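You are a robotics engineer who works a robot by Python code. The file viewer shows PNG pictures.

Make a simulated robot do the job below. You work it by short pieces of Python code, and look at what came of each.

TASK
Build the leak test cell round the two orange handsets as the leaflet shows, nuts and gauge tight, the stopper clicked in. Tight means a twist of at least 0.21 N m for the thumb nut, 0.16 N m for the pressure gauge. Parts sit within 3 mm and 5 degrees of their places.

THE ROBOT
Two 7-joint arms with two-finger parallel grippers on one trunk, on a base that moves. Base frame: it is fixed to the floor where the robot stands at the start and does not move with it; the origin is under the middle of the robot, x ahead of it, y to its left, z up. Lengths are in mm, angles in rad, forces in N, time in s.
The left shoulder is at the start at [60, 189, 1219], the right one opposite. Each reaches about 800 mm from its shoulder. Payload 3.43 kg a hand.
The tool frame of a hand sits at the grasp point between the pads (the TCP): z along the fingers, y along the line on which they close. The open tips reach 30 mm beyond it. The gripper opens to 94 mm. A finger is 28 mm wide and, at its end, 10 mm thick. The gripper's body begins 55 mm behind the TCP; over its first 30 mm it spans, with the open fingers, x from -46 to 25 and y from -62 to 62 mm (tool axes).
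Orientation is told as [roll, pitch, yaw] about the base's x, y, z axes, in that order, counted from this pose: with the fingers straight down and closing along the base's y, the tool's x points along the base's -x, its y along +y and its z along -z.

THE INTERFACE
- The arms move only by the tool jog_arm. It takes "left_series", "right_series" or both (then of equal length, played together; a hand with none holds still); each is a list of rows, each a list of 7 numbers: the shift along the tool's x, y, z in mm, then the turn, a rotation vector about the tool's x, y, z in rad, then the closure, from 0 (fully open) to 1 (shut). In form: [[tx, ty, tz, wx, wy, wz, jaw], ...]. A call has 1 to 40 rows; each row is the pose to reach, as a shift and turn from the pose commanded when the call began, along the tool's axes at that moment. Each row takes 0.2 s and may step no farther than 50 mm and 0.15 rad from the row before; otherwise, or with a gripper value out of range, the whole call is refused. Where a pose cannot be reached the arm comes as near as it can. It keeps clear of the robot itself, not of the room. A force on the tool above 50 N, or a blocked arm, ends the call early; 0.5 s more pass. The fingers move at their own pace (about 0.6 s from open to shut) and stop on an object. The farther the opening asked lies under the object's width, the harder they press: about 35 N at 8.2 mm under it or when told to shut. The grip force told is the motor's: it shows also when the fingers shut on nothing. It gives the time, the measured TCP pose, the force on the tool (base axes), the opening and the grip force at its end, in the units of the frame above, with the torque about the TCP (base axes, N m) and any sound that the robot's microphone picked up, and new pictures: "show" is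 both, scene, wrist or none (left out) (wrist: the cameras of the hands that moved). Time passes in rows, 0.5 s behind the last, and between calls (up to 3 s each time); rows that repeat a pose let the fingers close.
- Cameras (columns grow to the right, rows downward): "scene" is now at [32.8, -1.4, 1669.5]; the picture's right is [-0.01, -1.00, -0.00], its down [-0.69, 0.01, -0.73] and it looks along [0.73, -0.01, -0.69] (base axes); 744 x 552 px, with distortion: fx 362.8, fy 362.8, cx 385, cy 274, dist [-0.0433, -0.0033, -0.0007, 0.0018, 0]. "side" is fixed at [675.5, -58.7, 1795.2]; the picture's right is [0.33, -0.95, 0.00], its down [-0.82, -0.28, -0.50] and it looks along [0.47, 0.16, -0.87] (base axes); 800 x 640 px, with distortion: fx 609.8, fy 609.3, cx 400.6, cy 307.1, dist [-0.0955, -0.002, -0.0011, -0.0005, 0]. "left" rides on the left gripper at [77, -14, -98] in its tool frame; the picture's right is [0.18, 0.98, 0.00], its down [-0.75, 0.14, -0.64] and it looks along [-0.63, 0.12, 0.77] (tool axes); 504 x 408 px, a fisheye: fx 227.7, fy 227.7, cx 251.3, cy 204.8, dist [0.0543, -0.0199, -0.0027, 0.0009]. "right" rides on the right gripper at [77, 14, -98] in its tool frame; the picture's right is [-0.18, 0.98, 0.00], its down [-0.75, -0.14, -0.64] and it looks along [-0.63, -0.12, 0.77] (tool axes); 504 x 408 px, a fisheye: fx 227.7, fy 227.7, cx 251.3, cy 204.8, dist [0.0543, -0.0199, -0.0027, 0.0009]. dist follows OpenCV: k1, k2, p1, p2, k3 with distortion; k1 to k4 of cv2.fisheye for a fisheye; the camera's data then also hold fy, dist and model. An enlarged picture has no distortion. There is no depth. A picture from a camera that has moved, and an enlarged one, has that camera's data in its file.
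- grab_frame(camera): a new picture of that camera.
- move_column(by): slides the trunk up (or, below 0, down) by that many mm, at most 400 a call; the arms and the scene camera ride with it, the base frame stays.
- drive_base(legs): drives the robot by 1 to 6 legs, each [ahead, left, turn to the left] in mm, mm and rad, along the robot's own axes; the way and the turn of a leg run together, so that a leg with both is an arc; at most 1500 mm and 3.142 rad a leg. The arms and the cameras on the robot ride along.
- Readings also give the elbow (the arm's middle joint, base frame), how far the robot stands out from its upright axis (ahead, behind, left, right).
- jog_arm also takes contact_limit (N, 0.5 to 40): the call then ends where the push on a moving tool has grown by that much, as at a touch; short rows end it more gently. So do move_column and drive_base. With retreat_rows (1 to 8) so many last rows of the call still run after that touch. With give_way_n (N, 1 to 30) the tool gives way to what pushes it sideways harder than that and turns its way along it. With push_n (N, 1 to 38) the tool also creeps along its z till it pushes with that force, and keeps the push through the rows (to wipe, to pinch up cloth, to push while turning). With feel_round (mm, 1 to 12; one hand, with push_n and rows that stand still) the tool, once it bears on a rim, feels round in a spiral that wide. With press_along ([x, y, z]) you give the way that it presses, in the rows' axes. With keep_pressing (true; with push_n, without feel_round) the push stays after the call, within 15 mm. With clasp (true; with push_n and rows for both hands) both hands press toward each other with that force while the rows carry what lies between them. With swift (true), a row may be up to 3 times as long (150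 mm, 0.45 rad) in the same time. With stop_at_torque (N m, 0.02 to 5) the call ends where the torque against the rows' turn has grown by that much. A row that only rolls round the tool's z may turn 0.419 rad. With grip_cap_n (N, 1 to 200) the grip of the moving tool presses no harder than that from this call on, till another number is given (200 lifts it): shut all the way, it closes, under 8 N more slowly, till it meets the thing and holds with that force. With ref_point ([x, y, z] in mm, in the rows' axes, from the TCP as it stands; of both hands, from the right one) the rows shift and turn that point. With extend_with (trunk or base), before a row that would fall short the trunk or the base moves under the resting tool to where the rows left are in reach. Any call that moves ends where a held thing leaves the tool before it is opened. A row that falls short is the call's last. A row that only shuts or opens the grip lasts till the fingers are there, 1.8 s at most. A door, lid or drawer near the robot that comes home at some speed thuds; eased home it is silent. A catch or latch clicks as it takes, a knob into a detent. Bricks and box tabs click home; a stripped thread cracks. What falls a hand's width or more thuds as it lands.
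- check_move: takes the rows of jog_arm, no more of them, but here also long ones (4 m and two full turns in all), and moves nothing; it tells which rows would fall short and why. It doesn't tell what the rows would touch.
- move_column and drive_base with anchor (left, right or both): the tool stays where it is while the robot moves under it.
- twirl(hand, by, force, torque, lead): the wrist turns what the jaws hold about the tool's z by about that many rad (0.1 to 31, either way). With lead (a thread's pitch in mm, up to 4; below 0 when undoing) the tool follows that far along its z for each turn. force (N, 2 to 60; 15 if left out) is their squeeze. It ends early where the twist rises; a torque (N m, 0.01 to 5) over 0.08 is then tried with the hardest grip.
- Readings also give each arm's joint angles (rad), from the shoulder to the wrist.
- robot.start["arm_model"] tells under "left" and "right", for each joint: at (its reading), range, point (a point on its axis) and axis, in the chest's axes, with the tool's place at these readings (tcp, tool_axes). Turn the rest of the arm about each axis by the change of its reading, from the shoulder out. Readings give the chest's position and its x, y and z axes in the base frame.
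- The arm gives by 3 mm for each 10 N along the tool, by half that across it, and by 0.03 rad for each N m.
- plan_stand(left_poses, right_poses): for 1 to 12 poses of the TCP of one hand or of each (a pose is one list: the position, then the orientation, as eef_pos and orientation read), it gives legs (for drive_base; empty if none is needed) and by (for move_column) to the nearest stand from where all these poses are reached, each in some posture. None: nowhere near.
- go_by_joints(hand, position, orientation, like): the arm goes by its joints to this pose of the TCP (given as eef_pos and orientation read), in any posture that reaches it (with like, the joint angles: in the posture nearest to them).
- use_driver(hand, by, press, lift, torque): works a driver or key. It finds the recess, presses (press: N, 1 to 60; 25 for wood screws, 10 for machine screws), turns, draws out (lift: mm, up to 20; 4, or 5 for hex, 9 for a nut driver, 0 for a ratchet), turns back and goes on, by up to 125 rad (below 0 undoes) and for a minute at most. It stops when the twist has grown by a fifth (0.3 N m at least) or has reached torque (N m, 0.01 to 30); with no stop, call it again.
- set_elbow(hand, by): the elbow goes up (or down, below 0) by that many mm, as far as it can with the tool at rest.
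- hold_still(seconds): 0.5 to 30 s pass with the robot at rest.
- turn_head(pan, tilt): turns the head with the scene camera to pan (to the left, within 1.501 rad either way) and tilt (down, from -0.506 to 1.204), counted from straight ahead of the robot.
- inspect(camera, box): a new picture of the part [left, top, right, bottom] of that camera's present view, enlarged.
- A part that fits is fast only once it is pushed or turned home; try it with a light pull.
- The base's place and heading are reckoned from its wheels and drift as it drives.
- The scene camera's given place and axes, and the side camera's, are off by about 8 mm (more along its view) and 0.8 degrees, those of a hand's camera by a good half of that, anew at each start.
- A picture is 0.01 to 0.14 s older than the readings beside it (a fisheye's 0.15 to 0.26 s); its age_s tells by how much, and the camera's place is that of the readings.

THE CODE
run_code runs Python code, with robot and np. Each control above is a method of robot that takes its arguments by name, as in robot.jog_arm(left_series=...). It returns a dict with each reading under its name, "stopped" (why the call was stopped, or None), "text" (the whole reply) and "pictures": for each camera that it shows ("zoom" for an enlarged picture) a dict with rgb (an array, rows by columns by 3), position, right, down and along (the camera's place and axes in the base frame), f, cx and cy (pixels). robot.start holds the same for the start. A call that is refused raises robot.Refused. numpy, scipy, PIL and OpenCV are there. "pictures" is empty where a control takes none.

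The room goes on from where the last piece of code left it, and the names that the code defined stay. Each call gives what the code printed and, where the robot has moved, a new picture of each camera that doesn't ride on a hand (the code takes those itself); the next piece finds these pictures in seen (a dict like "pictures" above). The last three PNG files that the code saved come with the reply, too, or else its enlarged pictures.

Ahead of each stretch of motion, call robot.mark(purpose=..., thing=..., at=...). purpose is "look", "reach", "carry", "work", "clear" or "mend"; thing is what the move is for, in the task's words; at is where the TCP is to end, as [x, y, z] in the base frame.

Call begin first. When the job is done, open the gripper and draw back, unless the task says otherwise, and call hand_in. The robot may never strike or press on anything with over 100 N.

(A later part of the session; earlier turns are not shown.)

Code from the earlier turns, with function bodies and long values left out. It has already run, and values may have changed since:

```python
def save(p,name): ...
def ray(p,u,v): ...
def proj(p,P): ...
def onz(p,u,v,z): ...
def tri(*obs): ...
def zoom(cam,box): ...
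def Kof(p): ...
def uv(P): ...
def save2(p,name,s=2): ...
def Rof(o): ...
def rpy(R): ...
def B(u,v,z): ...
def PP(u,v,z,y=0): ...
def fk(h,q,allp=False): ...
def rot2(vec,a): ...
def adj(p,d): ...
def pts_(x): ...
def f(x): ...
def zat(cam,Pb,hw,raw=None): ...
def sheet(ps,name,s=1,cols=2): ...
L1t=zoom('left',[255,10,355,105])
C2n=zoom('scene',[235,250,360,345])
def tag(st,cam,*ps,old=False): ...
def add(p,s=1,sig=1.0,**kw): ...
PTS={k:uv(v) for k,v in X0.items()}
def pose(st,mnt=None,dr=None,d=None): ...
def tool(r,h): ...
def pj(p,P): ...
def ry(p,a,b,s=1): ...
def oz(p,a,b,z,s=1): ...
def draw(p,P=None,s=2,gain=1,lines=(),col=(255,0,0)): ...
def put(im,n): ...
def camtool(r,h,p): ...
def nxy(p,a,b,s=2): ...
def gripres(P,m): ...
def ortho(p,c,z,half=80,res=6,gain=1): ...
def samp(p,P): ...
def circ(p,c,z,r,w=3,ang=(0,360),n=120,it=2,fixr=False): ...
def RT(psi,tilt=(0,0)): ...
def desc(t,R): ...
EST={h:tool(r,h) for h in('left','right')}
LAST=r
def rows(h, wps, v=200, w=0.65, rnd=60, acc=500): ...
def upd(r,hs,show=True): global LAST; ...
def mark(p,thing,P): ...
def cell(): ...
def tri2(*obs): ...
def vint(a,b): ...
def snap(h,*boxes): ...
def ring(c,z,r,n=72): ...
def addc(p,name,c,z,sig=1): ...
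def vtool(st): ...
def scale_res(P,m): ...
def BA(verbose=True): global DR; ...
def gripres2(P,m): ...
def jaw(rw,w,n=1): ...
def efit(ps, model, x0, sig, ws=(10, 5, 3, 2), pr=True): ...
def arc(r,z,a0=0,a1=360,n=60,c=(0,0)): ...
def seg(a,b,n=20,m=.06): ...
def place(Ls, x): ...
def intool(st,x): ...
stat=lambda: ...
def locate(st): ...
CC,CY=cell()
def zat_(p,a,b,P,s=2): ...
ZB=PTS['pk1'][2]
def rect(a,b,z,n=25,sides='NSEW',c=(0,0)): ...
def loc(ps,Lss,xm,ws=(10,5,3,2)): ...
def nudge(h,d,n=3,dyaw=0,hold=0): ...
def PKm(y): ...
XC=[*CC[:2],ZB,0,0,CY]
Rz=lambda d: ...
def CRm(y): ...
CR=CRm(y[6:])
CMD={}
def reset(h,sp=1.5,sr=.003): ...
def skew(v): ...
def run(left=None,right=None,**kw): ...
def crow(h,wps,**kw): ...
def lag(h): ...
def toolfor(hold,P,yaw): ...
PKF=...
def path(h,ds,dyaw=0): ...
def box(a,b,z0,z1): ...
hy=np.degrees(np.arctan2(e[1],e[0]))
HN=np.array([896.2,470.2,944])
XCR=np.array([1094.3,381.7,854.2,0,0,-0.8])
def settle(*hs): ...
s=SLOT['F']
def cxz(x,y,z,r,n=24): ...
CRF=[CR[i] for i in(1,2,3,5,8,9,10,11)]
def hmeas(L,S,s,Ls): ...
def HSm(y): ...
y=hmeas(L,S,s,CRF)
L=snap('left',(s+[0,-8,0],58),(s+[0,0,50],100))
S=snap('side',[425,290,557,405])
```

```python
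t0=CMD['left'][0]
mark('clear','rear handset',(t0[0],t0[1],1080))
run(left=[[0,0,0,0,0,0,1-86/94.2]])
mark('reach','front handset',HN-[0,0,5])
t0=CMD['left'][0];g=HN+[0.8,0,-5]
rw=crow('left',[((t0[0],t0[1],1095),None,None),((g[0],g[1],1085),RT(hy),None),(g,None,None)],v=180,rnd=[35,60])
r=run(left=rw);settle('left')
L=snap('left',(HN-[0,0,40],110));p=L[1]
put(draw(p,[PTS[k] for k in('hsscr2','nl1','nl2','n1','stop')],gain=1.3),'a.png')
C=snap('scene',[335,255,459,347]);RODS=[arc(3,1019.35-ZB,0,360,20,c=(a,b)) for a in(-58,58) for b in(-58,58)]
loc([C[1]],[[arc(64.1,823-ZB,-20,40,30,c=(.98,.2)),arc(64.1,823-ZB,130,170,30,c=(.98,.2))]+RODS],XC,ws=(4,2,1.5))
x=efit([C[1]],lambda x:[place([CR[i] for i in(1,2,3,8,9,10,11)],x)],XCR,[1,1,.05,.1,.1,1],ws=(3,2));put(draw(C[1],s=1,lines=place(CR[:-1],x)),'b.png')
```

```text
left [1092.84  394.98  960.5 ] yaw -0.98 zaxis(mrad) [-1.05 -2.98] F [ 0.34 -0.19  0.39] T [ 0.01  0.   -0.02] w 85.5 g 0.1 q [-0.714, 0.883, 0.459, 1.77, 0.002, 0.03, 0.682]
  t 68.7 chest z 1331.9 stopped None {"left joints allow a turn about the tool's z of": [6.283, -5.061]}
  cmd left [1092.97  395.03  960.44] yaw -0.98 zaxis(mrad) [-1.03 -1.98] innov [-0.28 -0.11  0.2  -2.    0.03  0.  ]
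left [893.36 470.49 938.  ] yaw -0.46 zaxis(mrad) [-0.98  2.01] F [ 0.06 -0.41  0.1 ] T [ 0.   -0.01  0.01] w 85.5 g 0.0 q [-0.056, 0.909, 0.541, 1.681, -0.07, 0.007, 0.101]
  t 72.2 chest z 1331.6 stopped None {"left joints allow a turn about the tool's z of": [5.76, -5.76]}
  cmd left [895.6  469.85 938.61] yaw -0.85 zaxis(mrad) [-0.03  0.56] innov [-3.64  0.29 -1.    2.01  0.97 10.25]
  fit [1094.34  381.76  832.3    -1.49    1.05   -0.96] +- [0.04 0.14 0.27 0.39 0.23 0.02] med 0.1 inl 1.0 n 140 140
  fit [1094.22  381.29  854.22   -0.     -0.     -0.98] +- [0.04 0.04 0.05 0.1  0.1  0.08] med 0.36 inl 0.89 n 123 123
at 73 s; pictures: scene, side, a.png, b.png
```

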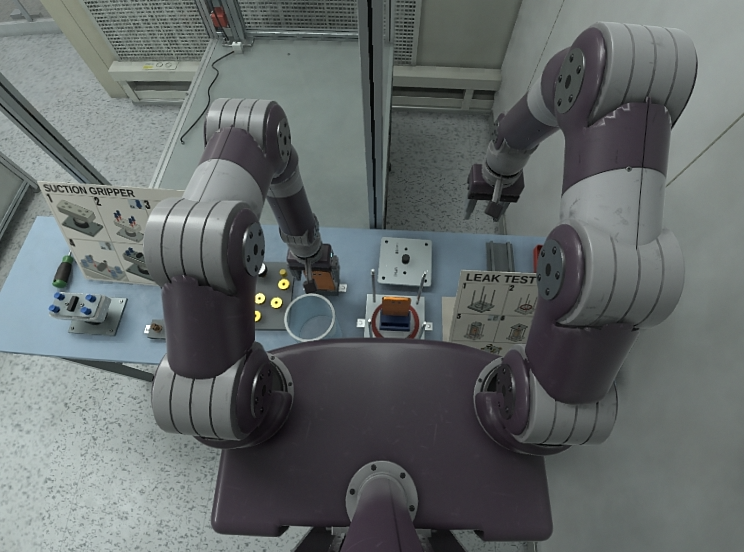

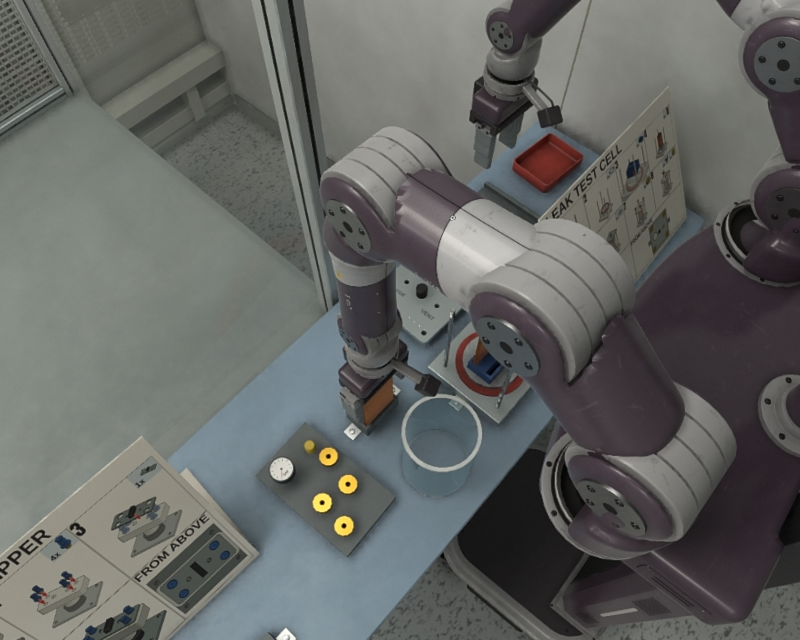

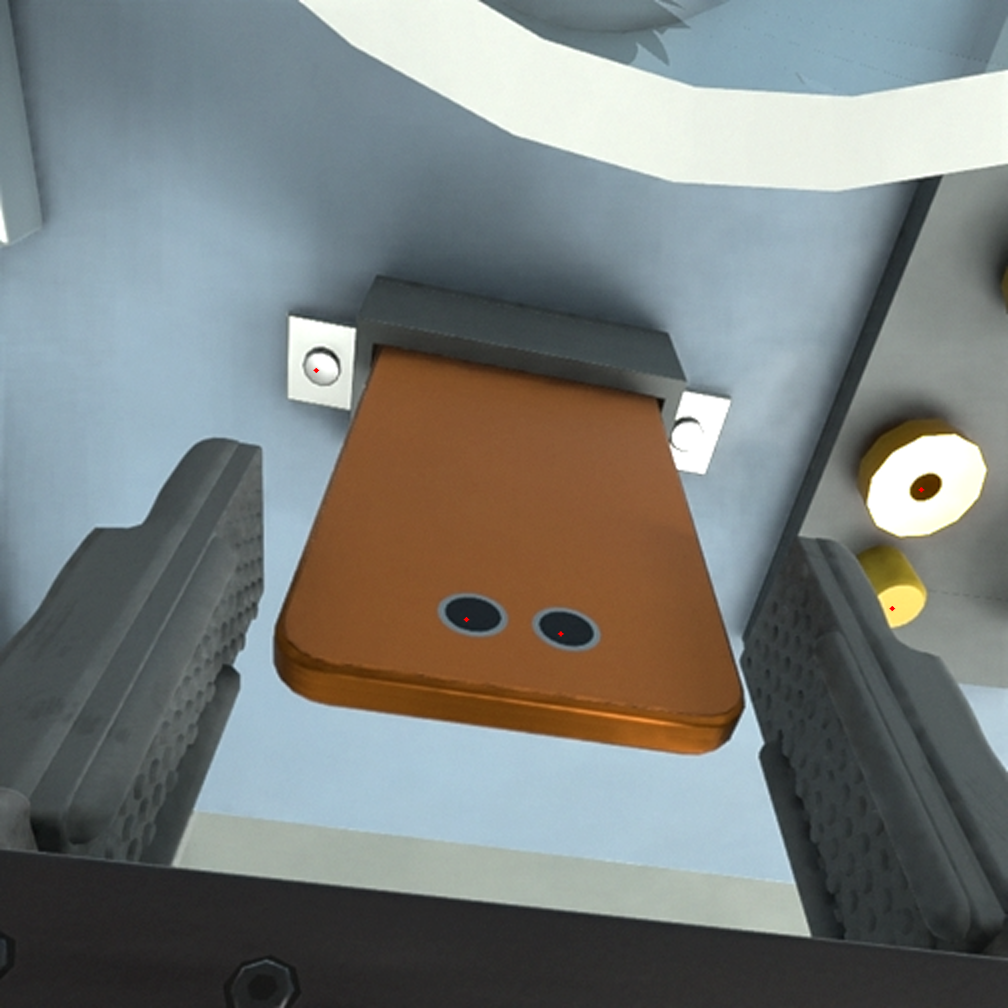

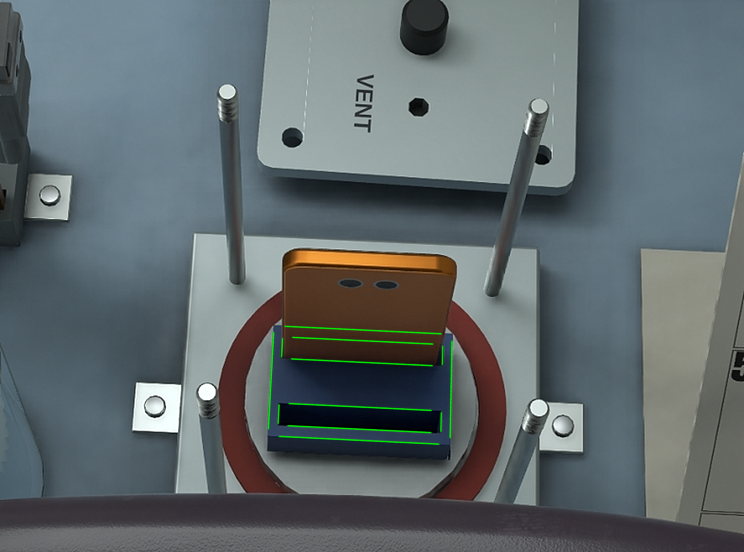

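```python
XCR=np.array([1094.25,381.3,854.2,0,0,-0.98]);SLOT={k:place([np.array([[0,s,0.]])],XCR)[0][0] for k,s in(('F',14.95),('N',-14.95))}
add(p,2,sig=1.5,nl2=(472.5,614.5),nl1=(566.5,629),hsscr2=(321,367),hsscr=(687,434),n1=(926,487));locate(p['st']);lag('left')
d=HN-EST['left'][0];d[2]=0;print(d);assert np.linalg.norm(d)<6
rw=nudge('left',d*.75,2);rw[0][6]=1-82/94.2;rw[1][6]=1-77/94.2
r=run(left=jaw(rw,56,2));assert 66<r['left_grip_width']<69
t0=CMD['left'][0];s=SLOT['N']
mark('carry','front handset',(s[0],s[1],959))
q=s+[-2,-.3,0]
rw=crow('left',[((t0[0],t0[1],1020),None,None),((t0[0]+30,t0[1]-10,1182),RT(XCR[5]),None),((q[0],q[1],1182),None,None),((q[0],q[1],996),None,None)],v=150,rnd=[30,70,30],acc=300)
r=run(left=rw);settle('left')
L=snap('left',(s+[0,0,0],56),(s+[0,0,70],100));S=snap('side',[425,290,557,405])
CRN=[CR[1],CR[9],CR[2][:4],CR[3][:4]]+[L_+[.38,.59,ZB-854.2] for L_ in PKF[1:]]
y=hmeas(L,S,s,CRN)
```

```text
L42 d [ 0.66  0.62  0.29  1.18 -1.35 -0.69] res [ 0.1 -0.   0.2 -0.1 -0.5 -0.1  0.1  0.8 -0.1 -0.4]
[894.71 470.76 938.5 ] yaw -0.56 zaxis(mrad) [0.53 2.87]
  actual-cmd tang -0.93 rad 0.87 z -0.12
[ 1.49 -0.56  0.  ]
left [896.53 470.39 937.4 ] yaw -1.09 zaxis(mrad) [-2.06 -2.96] F [-0.99  0.26  0.33] T [0.04 0.28 0.  ] w 67.5 g 35.1 q [-0.065, 0.899, 0.565, 1.66, -0.084, 0.019, 0.117]
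  t 74.5 chest z 1331.6 stopped None {"left joints allow a turn about the tool's z of": [5.76, -5.76]}
  cmd left [896.71 469.77 938.25] yaw -0.91 zaxis(mrad) [-0.34 -0.41] innov [-0.18  0.97 -1.21 -3.52  2.02 -4.26]
left [1090.45  366.5   993.6 ] yaw -0.98 zaxis(mrad) [-1.02 -0.98] F [ 0.11 -0.28 -0.4 ] T [-0.01  0.01  0.02] w 67.5 g 35.2 q [-0.771, 0.649, 0.641, 1.81, -0.016, 0.042, 0.757]
  t 80.1 chest z 1330.9 stopped None {"left joints allow a turn about the tool's z of": [6.283, -5.061]}
  cmd left [1091.7   366.14  995.39] yaw -0.98 zaxis(mrad) [-0.51  0.01] innov [-1.54  0.44 -2.4  -0.98  1.02  0.01]
  fit [1093.8   380.76  851.56    1.4     1.36   -0.97] +- [0.05 0.04 0.13 1.18 1.32 0.07] med 0.12 inl 0.89 n 120 120
  L44 [1091.33  366.1   994.38] yaw -0.98 zaxis(mrad) [-0.   -2.47]
  actual-cmd tang -0.24 rad -0.28 z -1.01
  fit [1091.44  366.69  860.82    7.44    2.11   -0.55   33.44    4.97] +- [0.05 0.03 0.08 0.47 0.55 0.05 0.03 0.03] med 0.36 inl 0.75 n 218 218
bottom - slot [-2.56  0.34  6.62] yaw 0.4274867910428817
at 81 s; pictures: scene, side, a.png, b.png
```

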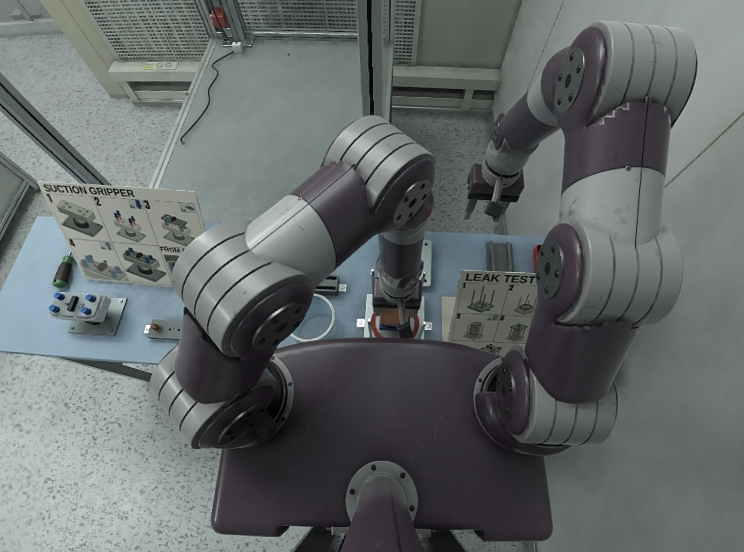

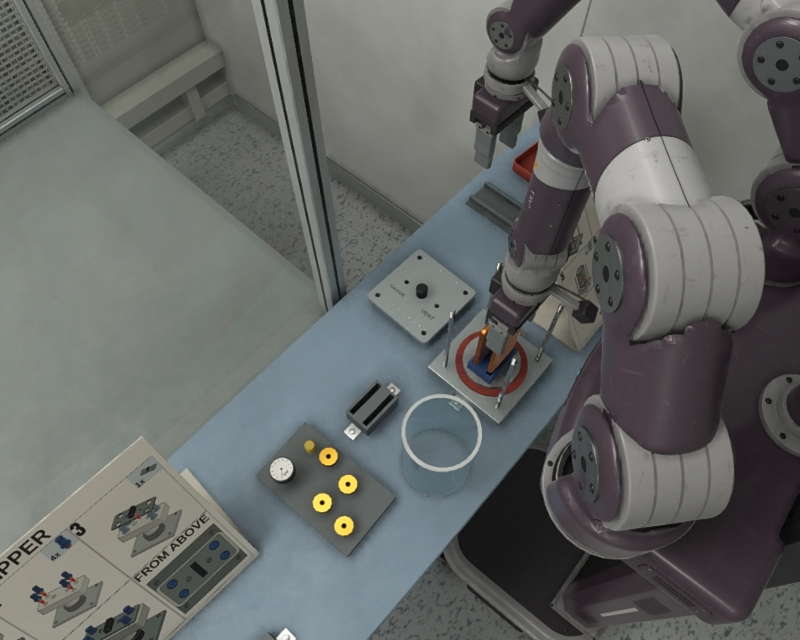

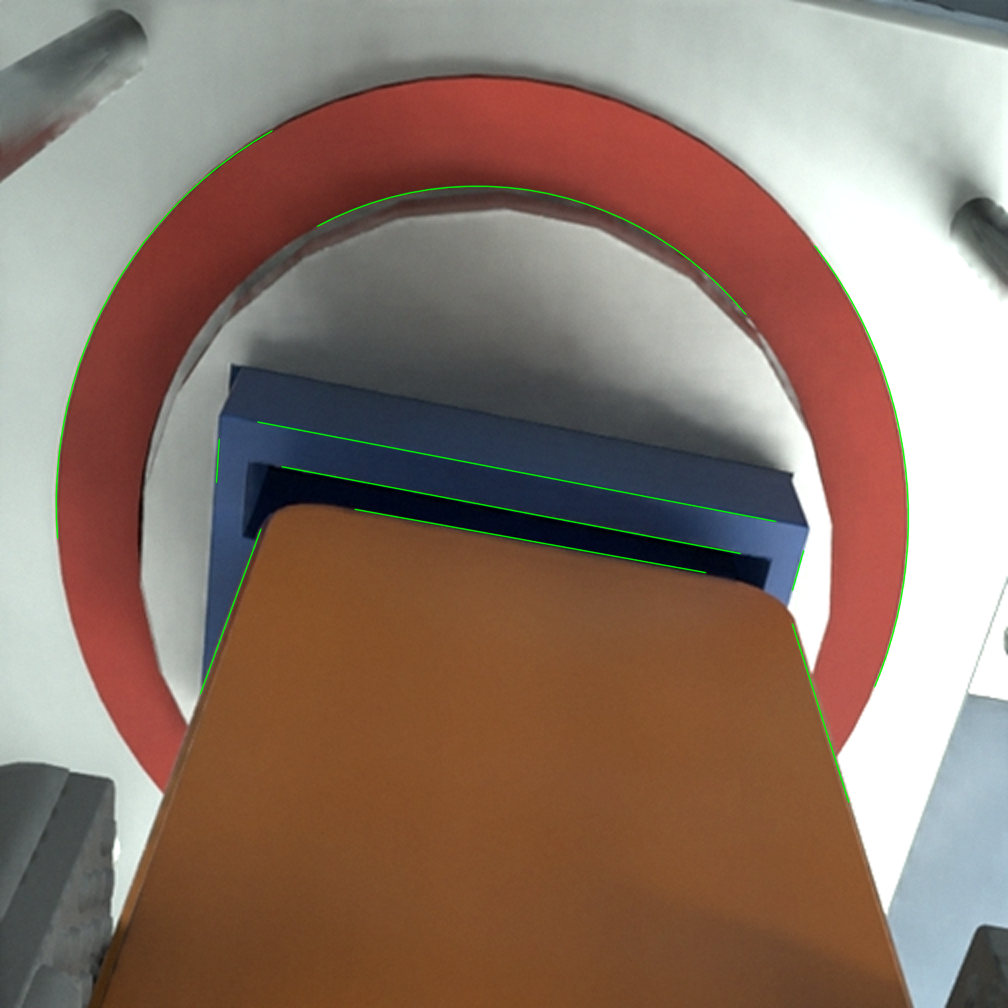

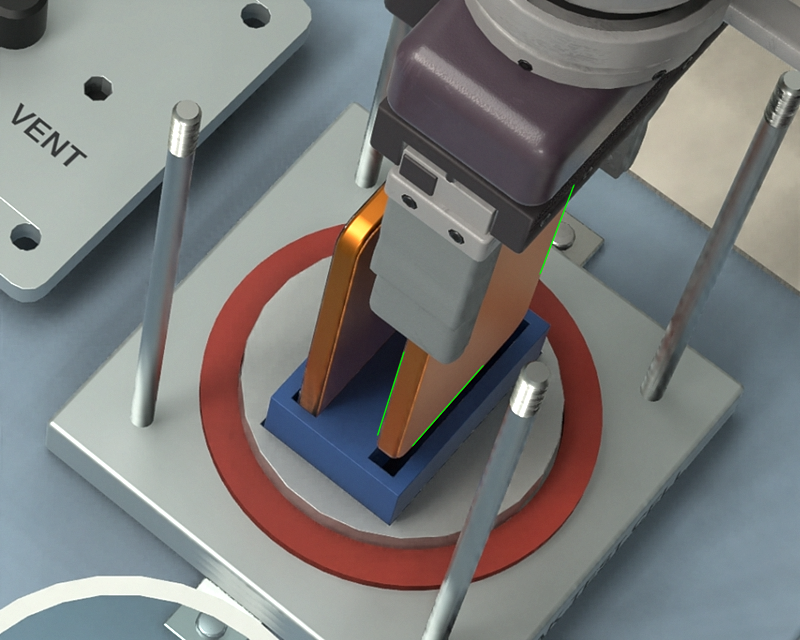

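```python
r=run(left=path('left',[(1.2,-.1,-1),(2.3,-.2,-2.5)]+[(2.4,-.2,-z) for z in(4,5.5,7,9,12,16,20.5,25,29.5,33,35.5,37.5,39,40.5,42)]),contact_limit=7);settle('left')
L=snap('left',(s+[0,0,0],62),(s+[0,0,50],100));S=snap('side',[425,290,557,405],[385,385,500,505])
loc([L[1]],[CRN],XCR);put(draw(L[2],gain=1.3),'a.png');put(draw(S[1],s=1,gain=1.3),'b.png')
for z in(965,967):print(z,circ(L1t,(898,345),z,57,2,ang=(150,330),it=3),circ(S[2],(898,345),z,57,2,ang=(-60,110),it=3),circ(C2n,(898,345),z,57,2,ang=(40,220),it=3),circ(S[2],(898,345),z,51.8,2,ang=(120,290),it=3))
```

```text
left [1095.54  368.06  958.  ] yaw -0.92 zaxis(mrad) [-1.02 -0.98] F [-1.53  0.56 -0.5 ] T [0.02 0.01 0.02] w 67.5 g 35.4 q [-0.78, 0.733, 0.728, 1.663, -0.04, 0.019, 0.791]
  t 84.5 chest z 1331.0 stopped stopped in row 17 (left hand): the force on the tool changed by as much as was asked; the commanded pose now lies on the row's line, as far along as the tool got {"left joints allow a turn about the tool's z of": [6.283, -5.061], 'stopped in row 17 (left hand)': "the force on the tool changed by as much as was asked; the commanded pose now lies on the row's line, as far along as the tool got"}
  fit [1092.63  382.31  853.54    0.59    0.05   -0.86] +- [0.06 0.04 0.11 1.16 1.4  0.07] med 0.12 inl 0.9 n 114 120
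  L46 [1095.36  366.62  957.39] yaw -1.07 zaxis(mrad) [-1.67 -1.79]
965 [897.58 344.75  57.35   0.05   1.  ] [897.99 344.95  57.27   0.05   1.  ] [897.45 345.    57.33   0.05   1.  ] [897.98 344.93  51.84   0.05   1.  ]
967 [898.03 344.72  57.     0.05   1.  ] [897.4  344.62  57.14   0.05   1.  ] [897.89 344.36  57.18   0.05   1.  ] [897.38 344.6   51.71   0.05   1.  ]
at 85 s; pictures: scene, side, a.png, b.png
```

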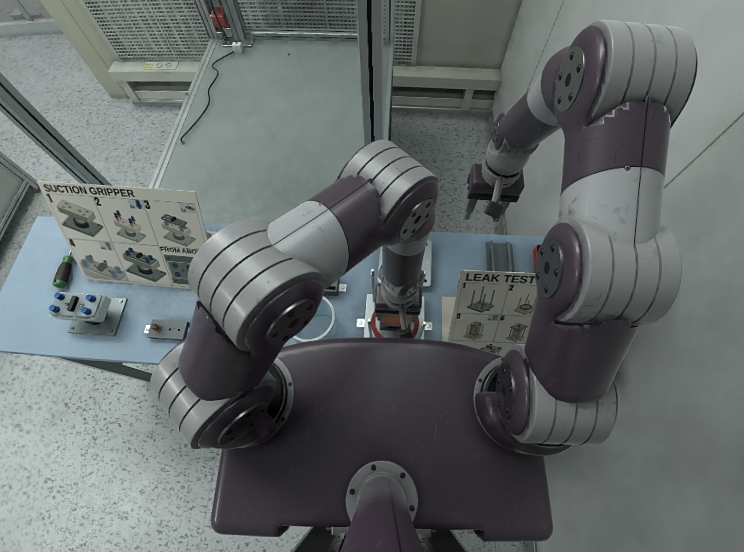

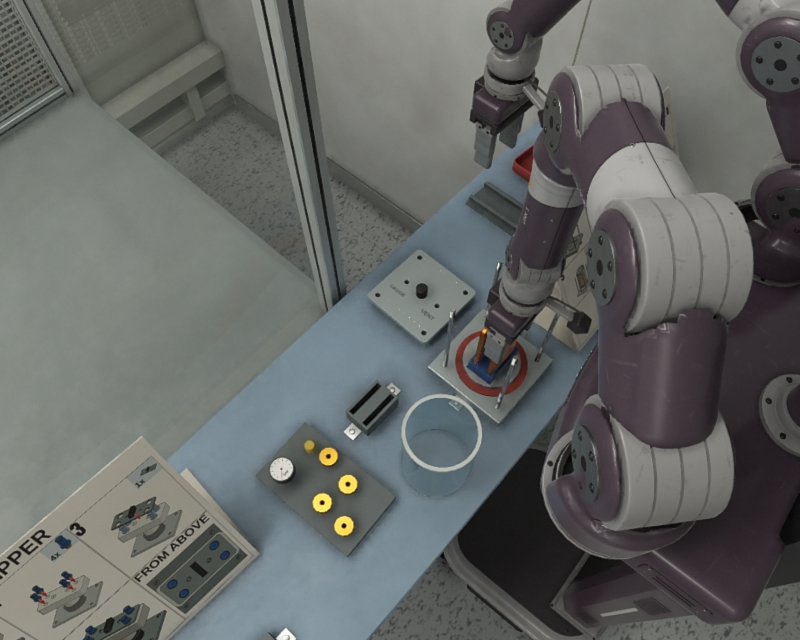

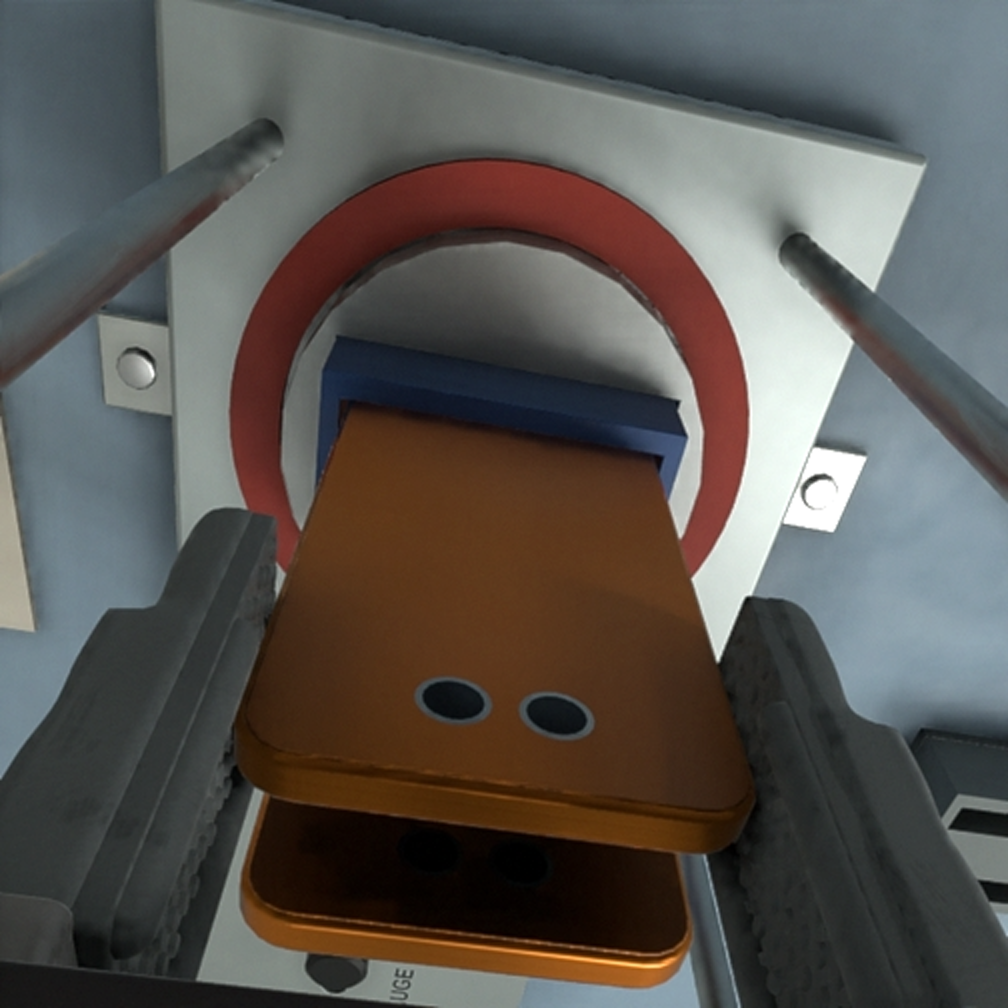

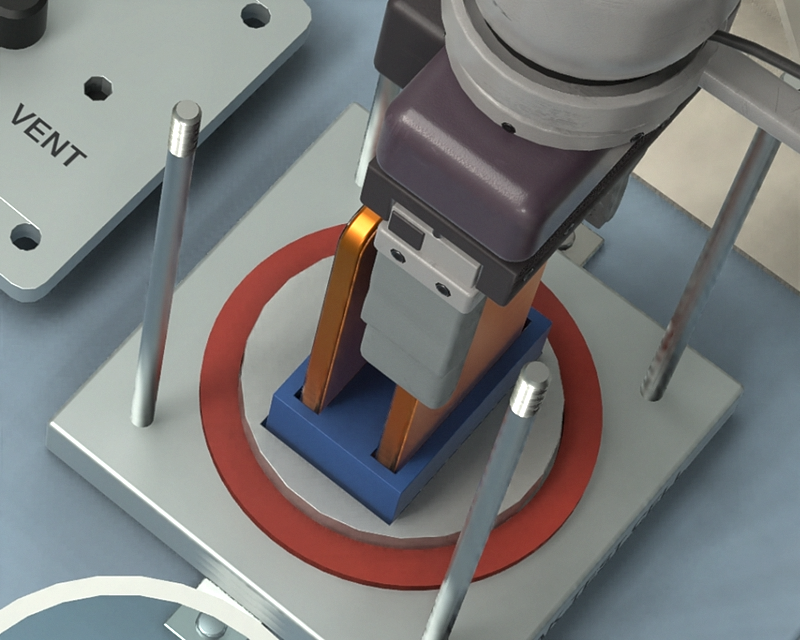

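```python
TB=np.array([897.7,344.8,966.])
t0=CMD['left'][0]
mark('clear','front handset',(t0[0],t0[1],1080))
run(left=[[0,0,0,0,0,0,1-80/94.2]])
t0=CMD['left'][0];g=TB+[0.5,0,38]
rw=crow('left',[((t0[0],t0[1],1020),None,80),((t0[0],t0[1],1095),None,76),((g[0],g[1],1085),RT(0),68),(g,None,None)],v=170,rnd=[5,35,50])
full=crow('left',[((t0[0],t0[1],1095),None,None),((g[0],g[1],1085),RT(0),68),(TB+[0,0,15],None,None),(TB+[0,0,100],None,None),((935,372,1222),None,None),((CC[0],CC[1],1222),None,None),((CC[0],CC[1],1010),None,None)],v=200,rnd=10)
c=robot.check_move(left_series=full);print(len(full),c['text'])
assert 'every row' in c['text']
mark('reach','clear tube',TB+[0,0,15])
r=run(left=rw);settle('left')
L=snap('left',(TB,105));p=L[1]
TM=[arc(57.2,0,175,365,80),arc(57.2,0,60,120,25),arc(51.8,0,200,340,60)]
x=efit([p],lambda x:[place(TM,x)],[*TB,0,0,0],[3,3,2,2,2,.01],ws=(14,8,4,2));print(x[:3]-vtool(p['st'])[0])
put(draw(p,lines=place(TM,x)),'a.png')
```

```text
left [1093.45  367.09  957.5 ] yaw -1.04 zaxis(mrad) [0.05 3.  ] F [-0.19  0.04 -0.26] T [-0.02  0.02 -0.03] w 79.7 g 0.0 q [-0.782, 0.7, 0.789, 1.623, -0.094, 0.026, 0.843]
  t 85.9 chest z 1331.0 stopped None {"left joints allow a turn about the tool's z of": [6.283, -5.061]}
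  cmd left [1094.5   367.58  957.65] yaw -0.98 zaxis(mrad) [-0.48  1.01] innov [-2.09 -0.97 -0.5   3.98 -1.07 -2.  ]
28 left hand would fall short: row 8, 9, 10, 11, 12, 13, 14, 15 (row 8: the arm would meet the robot's body; short by 37.0 mm and 0.0 rad; another posture of the arm reaches the last pose; with extend_with the robot looks for a place from which the rows are in reach)
Traceback (most recent call last):
  File "code63", line 10, in <module>
    assert 'every row' in c['text']
           ^^^^^^^^^^^^^^^^^^^^^^^^
AssertionError
at 86 s; pictures: scene, side
```

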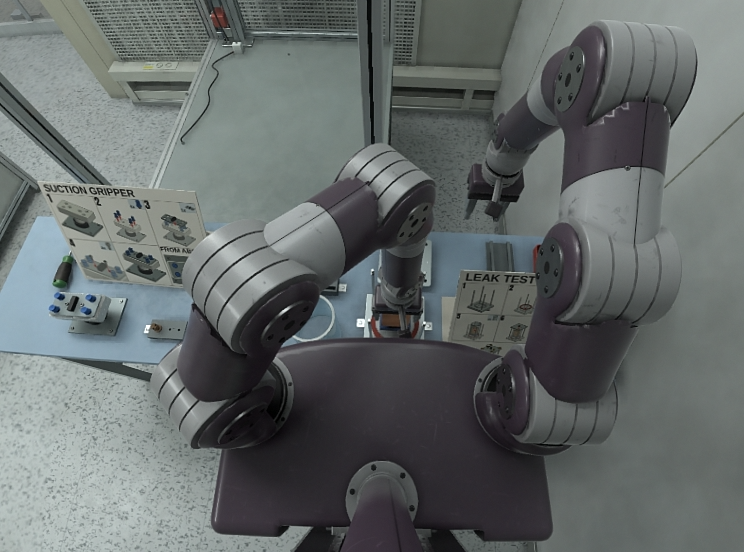

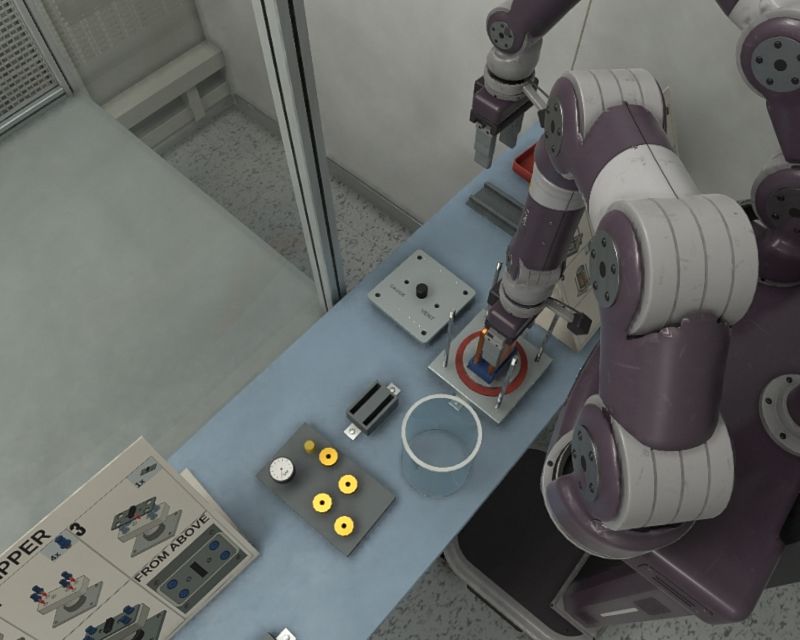

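```python
for ya in(70,90,-90):
    full=crow('left',[((t0[0],t0[1],1095),None,None),((g[0]+30,g[1]+15,1085),RT(ya),68),(TB+[0,0,15],None,None),(TB+[0,0,100],None,None),((935,372,1222),None,None),((CC[0],CC[1],1222),RT(0),None),((CC[0],CC[1],1010),None,None)],v=200,rnd=10,w=.72)
    c=robot.check_move(left_series=full[:40]);print(ya,len(full),c['text'])
```

```text
70 36 every row is in reach
90 41 every row is in reach
-90 41 every row is in reach
at 86 s; pictures: scene, side
```

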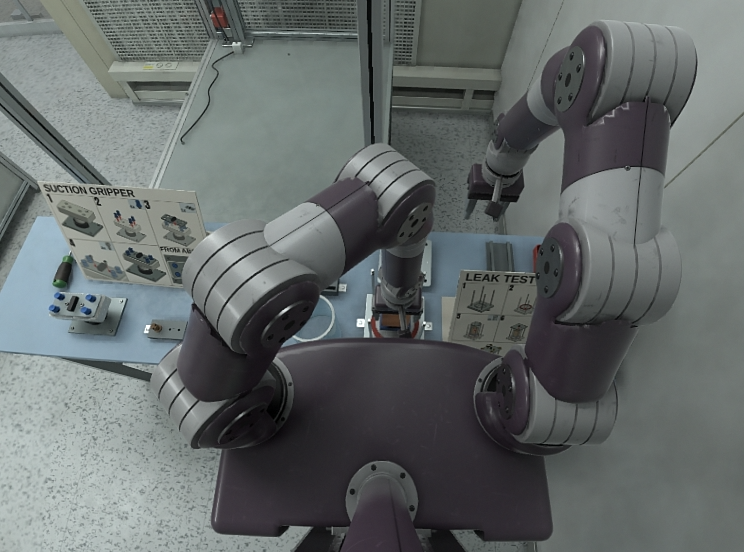

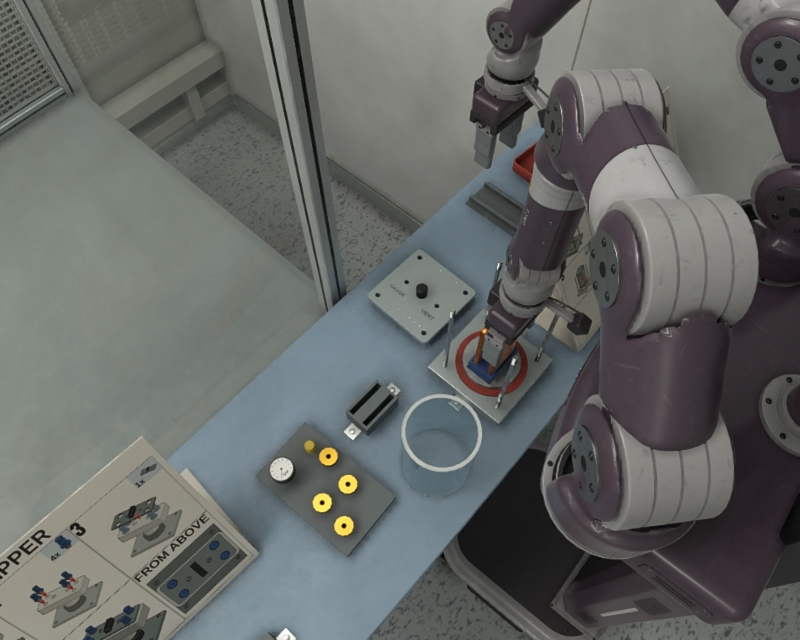

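```python
YT=75
rw=crow('left',[((t0[0],t0[1],1020),None,80),((t0[0],t0[1],1100),None,76),((g[0]+4,g[1]+4,1085),RT(YT),68),(g,None,None)],v=170,rnd=[5,30,40])
c=robot.check_move(left_series=rw);print(len(rw),c['text']);assert 'every row' in c['text']
mark('reach','clear tube',TB+[0,0,15])
r=run(left=rw);settle('left')
L=snap('left',(TB,105));p=L[1]
TM=[arc(57.2,0,175,365,80),arc(57.2,0,60,120,25),arc(51.8,0,200,340,60)]
x=efit([p],lambda x:[place(TM,x)],[*TB,0,0,YT],[3,3,2,2,2,.01],ws=(14,8,4,2));print(x[:3]-vtool(p['st'])[0])
put(draw(p,lines=place(TM,x)),'a.png')
C=snap('scene',[335,255,459,347]);save(C[1],'b.png')
```

```text
18 every row is in reach
left [ 900.21  342.36 1004.3 ] yaw 74.94 zaxis(mrad) [2.52 5.53] F [-0.05 -0.13  0.3 ] T [-0.01 -0.03 -0.03] w 68.3 g 0.1 q [-0.106, 0.227, 1.141, 1.908, -0.017, -0.141, 1.419]
  t 90.5 chest z 1329.4 stopped None {"left joints allow a turn about the tool's z of": [6.283, -4.363]}
  cmd left [ 898.86  343.91 1004.03] yaw 75.00 zaxis(mrad) [0.6  1.94] innov [ 2.01 -2.44  0.3   5.54 -2.52 -1.09]
  fit [897.08 344.63 963.72   0.61   1.19  75.  ] +- [0.02 0.02 0.07 1.43 1.11 0.01] med 0.27 inl 0.94 n 161 165
[ -2.08   3.16 -39.2 ]
at 91 s; pictures: scene, side, a.png, b.png
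```

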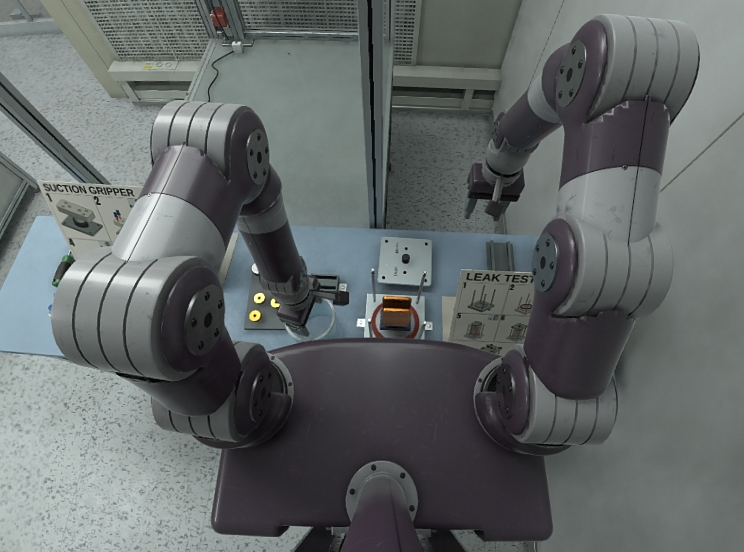

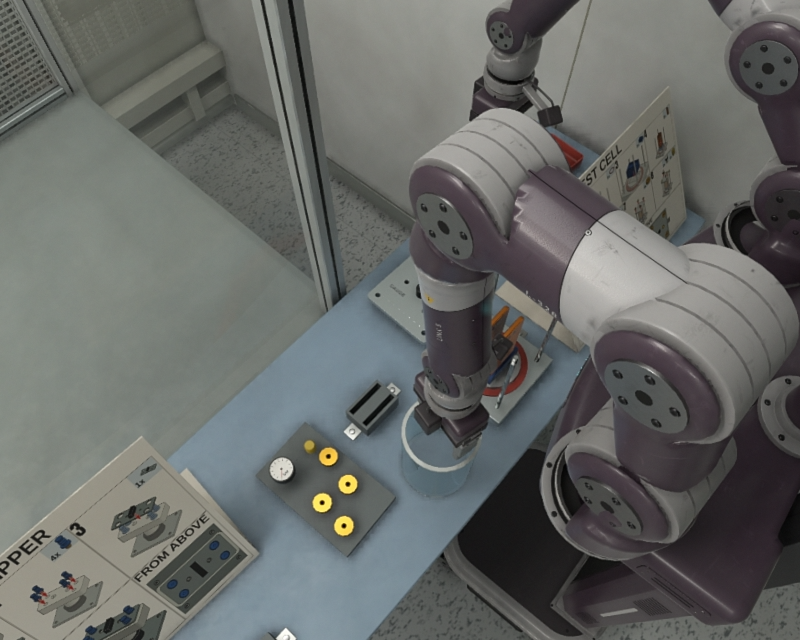

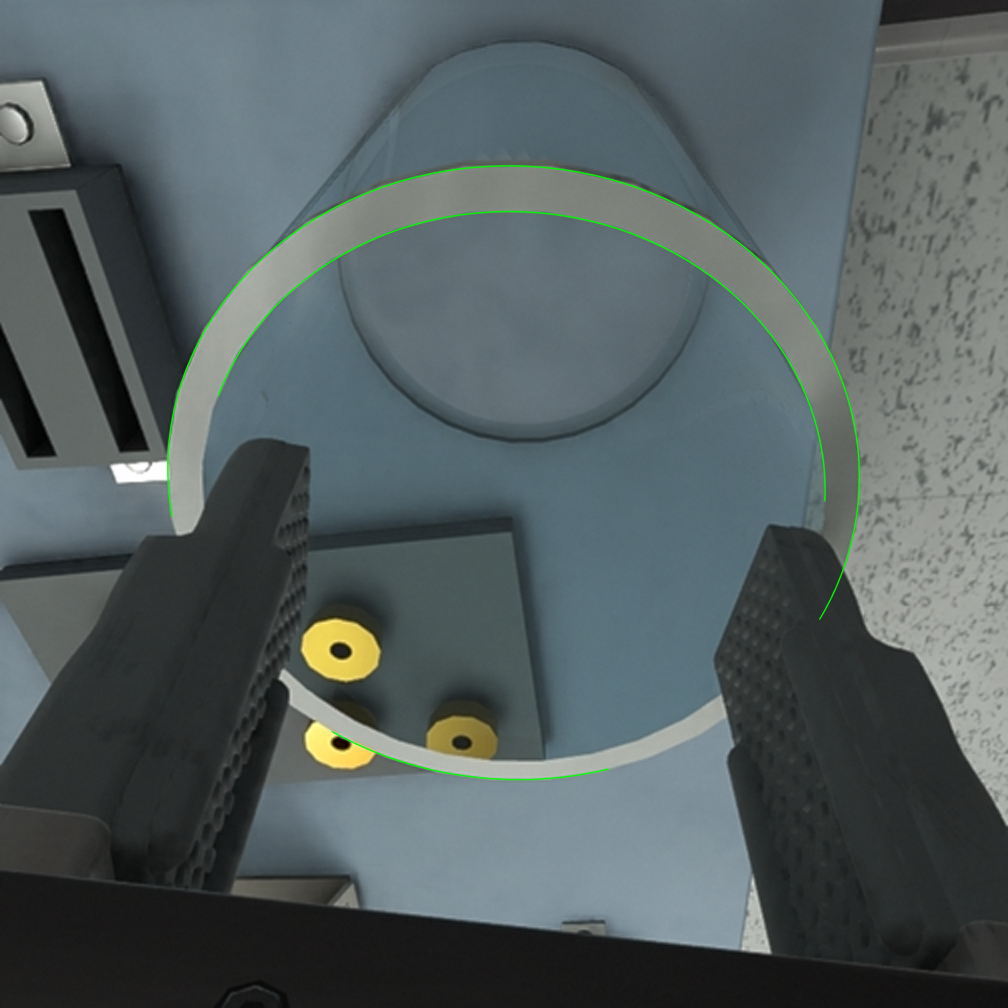

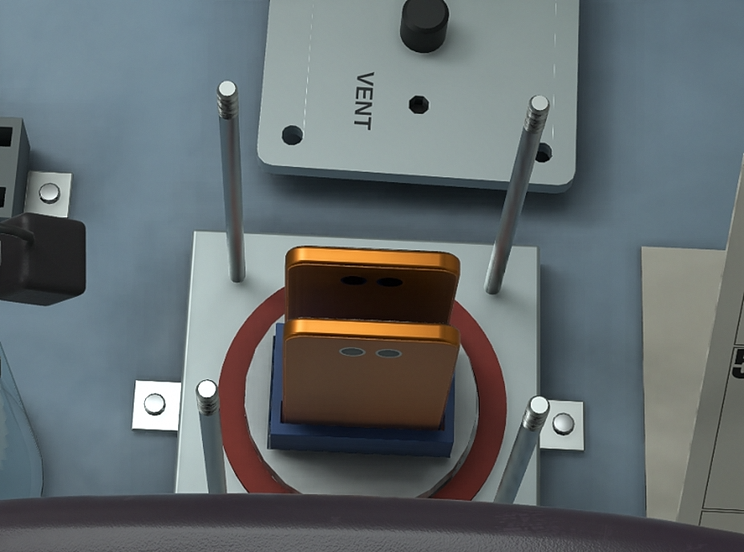

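```python
t0=CMD['left'][0]
rw=crow('left',[(t0+[-1.7,2.4,-8],RT(YT),None),(t0+[-1.7,2.4,-24.2],None,None)],v=45,rnd=4)
r=run(left=jaw(jaw(jaw(rw,76),81),94.2,2))
L=snap('left',(TB,115));p=L[1];x=efit([p],lambda x:[place(TM,x)],[*TB,0,0,YT],[3,3,2,10,10,.01],ws=(14,8,4,2));a,b=intool(p['st'],x);print(a,b[:,2]*1000)
mark('carry','clear tube',(CC[0],CC[1],1004))
t0=CMD['left'][0];r=run(left=crow('left',[(t0+[0,0,15],None,None)],v=40));r=settle('left');print(r['left_mean force'],r['left_grip_width'])
L=snap('left',(TB+[0,0,15],115));p=L[1];t,R=vtool(p['st']);x=efit([p],lambda x:[place(TM,x)],[*(t+R@a),0,0,YT],[3,3,2,10,10,.01],ws=(14,8,4,2));a,b=intool(p['st'],x);print(a,b[:,2]*1000)
put(draw(p,lines=place(TM+[arc(57.2,-166)],x)),'a.png')
```

```text
left [898.76 345.87 979.2 ] yaw 74.88 zaxis(mrad) [3.68 2.11] F [-0.04 -0.13  2.1 ] T [ 0.17  0.04 -0.02] w 84.3 g 0.1 q [-0.096, 0.326, 1.173, 1.815, -0.019, -0.175, 1.408]
  t 97.5 chest z 1329.4 stopped None {"left joints allow a turn about the tool's z of": [6.283, -4.363]}
  cmd left [897.56 346.24 979.56] yaw 74.97 zaxis(mrad) [0.97 0.54] innov [ 1.6  -0.44 -0.63  2.12 -3.68 -2.09]
  fit [896.47 344.7  963.03 -17.31 -43.64  75.  ] +- [0.03 0.03 0.08 2.22 1.46 0.01] med 0.37 inl 0.72 n 156 165
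[-0.55 -0.17 16.06] [ -43.11   -7.2  -999.04]
left [896.08 346.06 993.5 ] yaw 74.88 zaxis(mrad) [3.16 0.18] F [-0.04  0.09 -2.8 ] T [ 0.01 -0.01  0.01] w 84.3 g 0.1 q [-0.091, 0.274, 1.148, 1.862, -0.023, -0.148, 1.407]
  t 98.7 chest z 1329.4 stopped None {"left joints allow a turn about the tool's z of": [6.283, -4.363]}
  cmd left [897.24 346.23 994.28] yaw 74.96 zaxis(mrad) [1.52 0.48] innov [-1.48 -0.18 -1.06 -0.36 -2.19 -1.64]
[0.06, 0.16, -3.47] 84.3
  fit [897.06 344.06 977.24 -19.77 -42.25  75.  ] +- [0.03 0.03 0.07 2.12 1.34 0.01] med 0.34 inl 0.75 n 156 165
[-0.55 -0.21 16.03] [ -43.05   -7.62 -999.04]
at 99 s; pictures: scene, side, a.png
```

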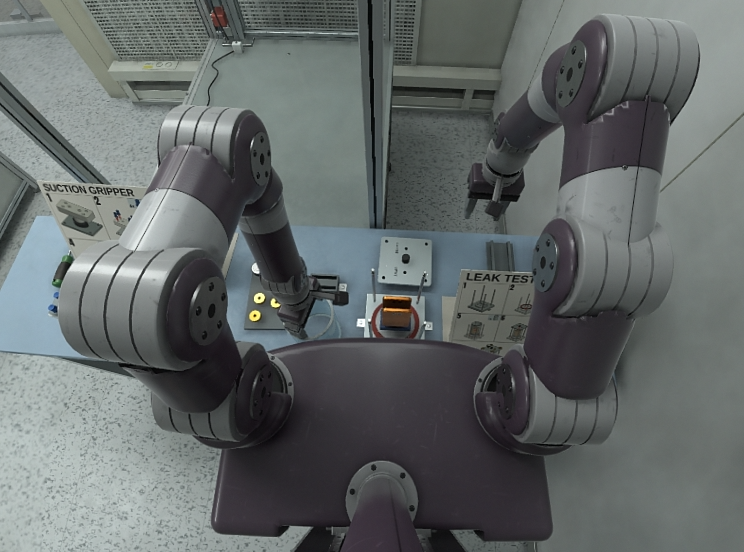

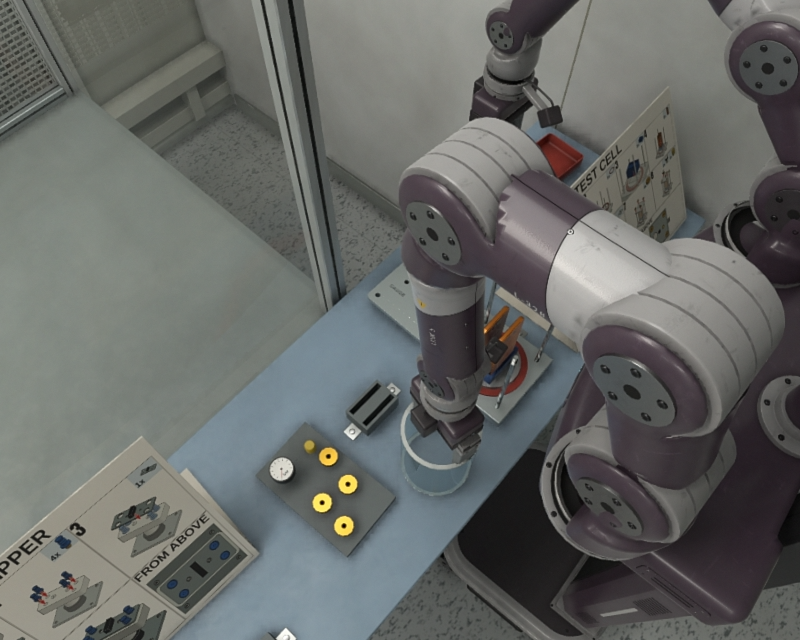

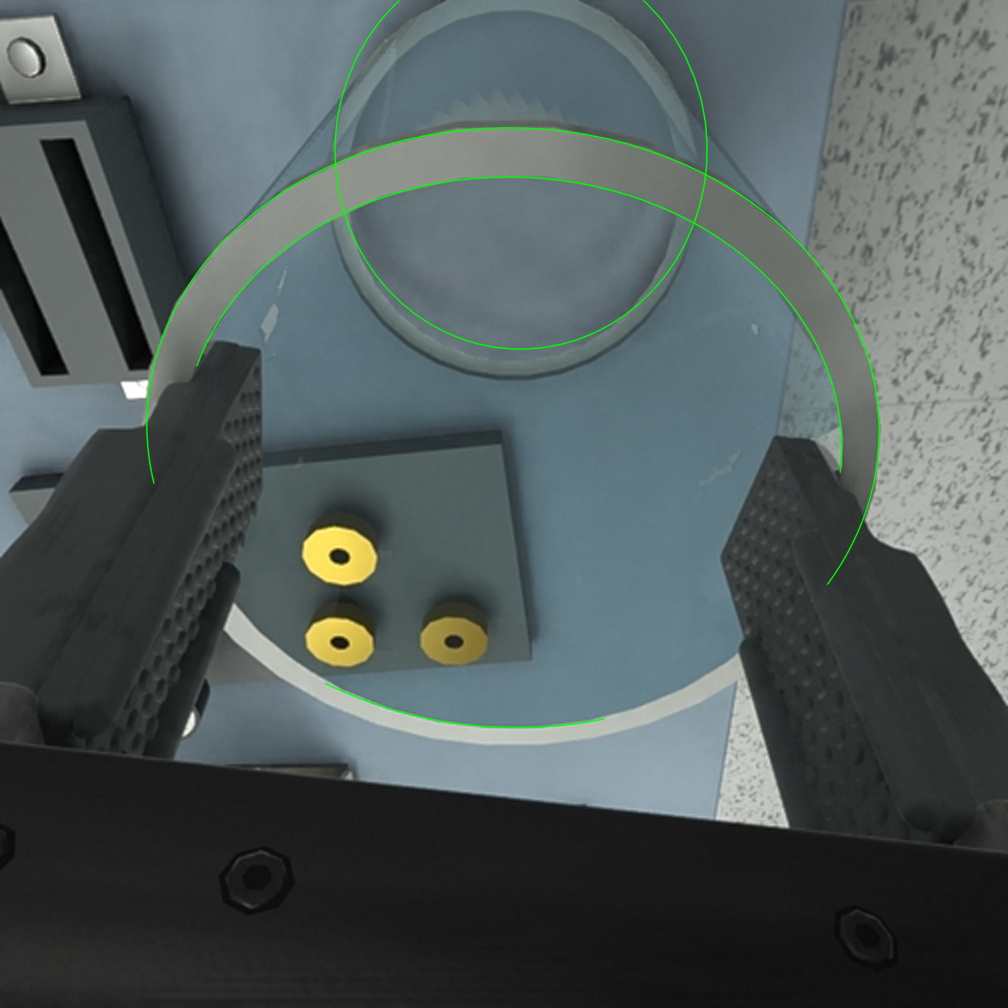

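```python
TM=[arc(57.2,0,185,225,20),arc(57.2,0,315,360,20),arc(57.2,0,60,120,25),arc(51.8,0,205,335,60),arc(57.2,-166,20,160,40)]
x=efit([p],lambda x:[place(TM,x)],[*(t+R@[0,0,14.5]),0,0,YT],[3,3,2,10,10,.01],ws=(5,4,3,2));a,b=intool(p['st'],x);print(a,b[:,2]*1000);HT=(a,b)
assert abs(b[:2,2]).max()<.02
tt,Rt=toolfor(HT,(CC[0],CC[1],861+166),YT);print(desc(tt,Rt))
t0=CMD['left'][0]
rw=crow('left',[((t0[0]+10,t0[1]+10,1120),None,None),((935,372,1225),Rt,None),((tt[0],tt[1],1225),None,None),(tt,None,None)],v=130,rnd=[30,45,25],acc=250)
c=robot.check_move(left_series=rw);print(len(rw),c['text']);assert 'every row' in c['text']
r=run(left=rw);settle('left')
L=snap('left',((CC[0],CC[1],845),70),((CC[0],CC[1],1027),115));S=snap('side',[425,290,557,405])
t,R=vtool(L[0]['st']);x=efit([L[2]],lambda x:[place(TM[:4],x)],[*(t+R@a),0,0,YT],[3,3,2,10,10,.01],ws=(5,4,3,2));a,b=intool(L[0]['st'],x);print(a,b[:,2]*1000)
put(draw(L[1],stat(),lines=place([arc(57.2,-166)],x)),'a.png');put(draw(S[1],s=1,lines=place([arc(57.2,-166),arc(57.2,0)],x)),'b.png');put(draw(L[2],stat()),'c.png')
```

```text
fit [896.89 344.17 979.01  -2.79   2.7   75.  ] +- [0.02 0.03 0.06 0.52 0.44 0.01] med 0.18 inl 0.91 n 160 165
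[-0.74 -0.26 14.27] [   4.75   -2.93 -999.98]
[1095.2   381.42 1041.27] yaw 74.91 zaxis(mrad) [5.35 1.59]
25 every row is in reach
left [1096.37  382.26 1039.4 ] yaw 74.88 zaxis(mrad) [1.23 0.7 ] F [ 0.68 -0.59 -2.5 ] T [-0.02 -0.01  0.  ] w 84.3 g 0.0 q [-0.749, 0.532, 0.606, 1.834, 0.003, 0.166, 2.04]
  t 106.7 chest z 1332.8 stopped None {"left joints allow a turn about the tool's z of": [5.061, -0.873]}
  cmd left [1095.46  381.57 1040.79] yaw 74.91 zaxis(mrad) [4.36 1.35] innov [ 1.17  0.84 -1.87 -0.88  4.12 -0.59]
  fit [1096.18  383.37 1025.24   -0.07    1.23   75.  ] +- [0.03 0.03 0.07 2.04 1.32 0.01] med 0.27 inl 0.79 n 121 125
[-0.74 -0.25 14.24] [   3.48   -2.76 -999.99]
at 107 s; pictures: scene, side, a.png, b.png, c.png
```

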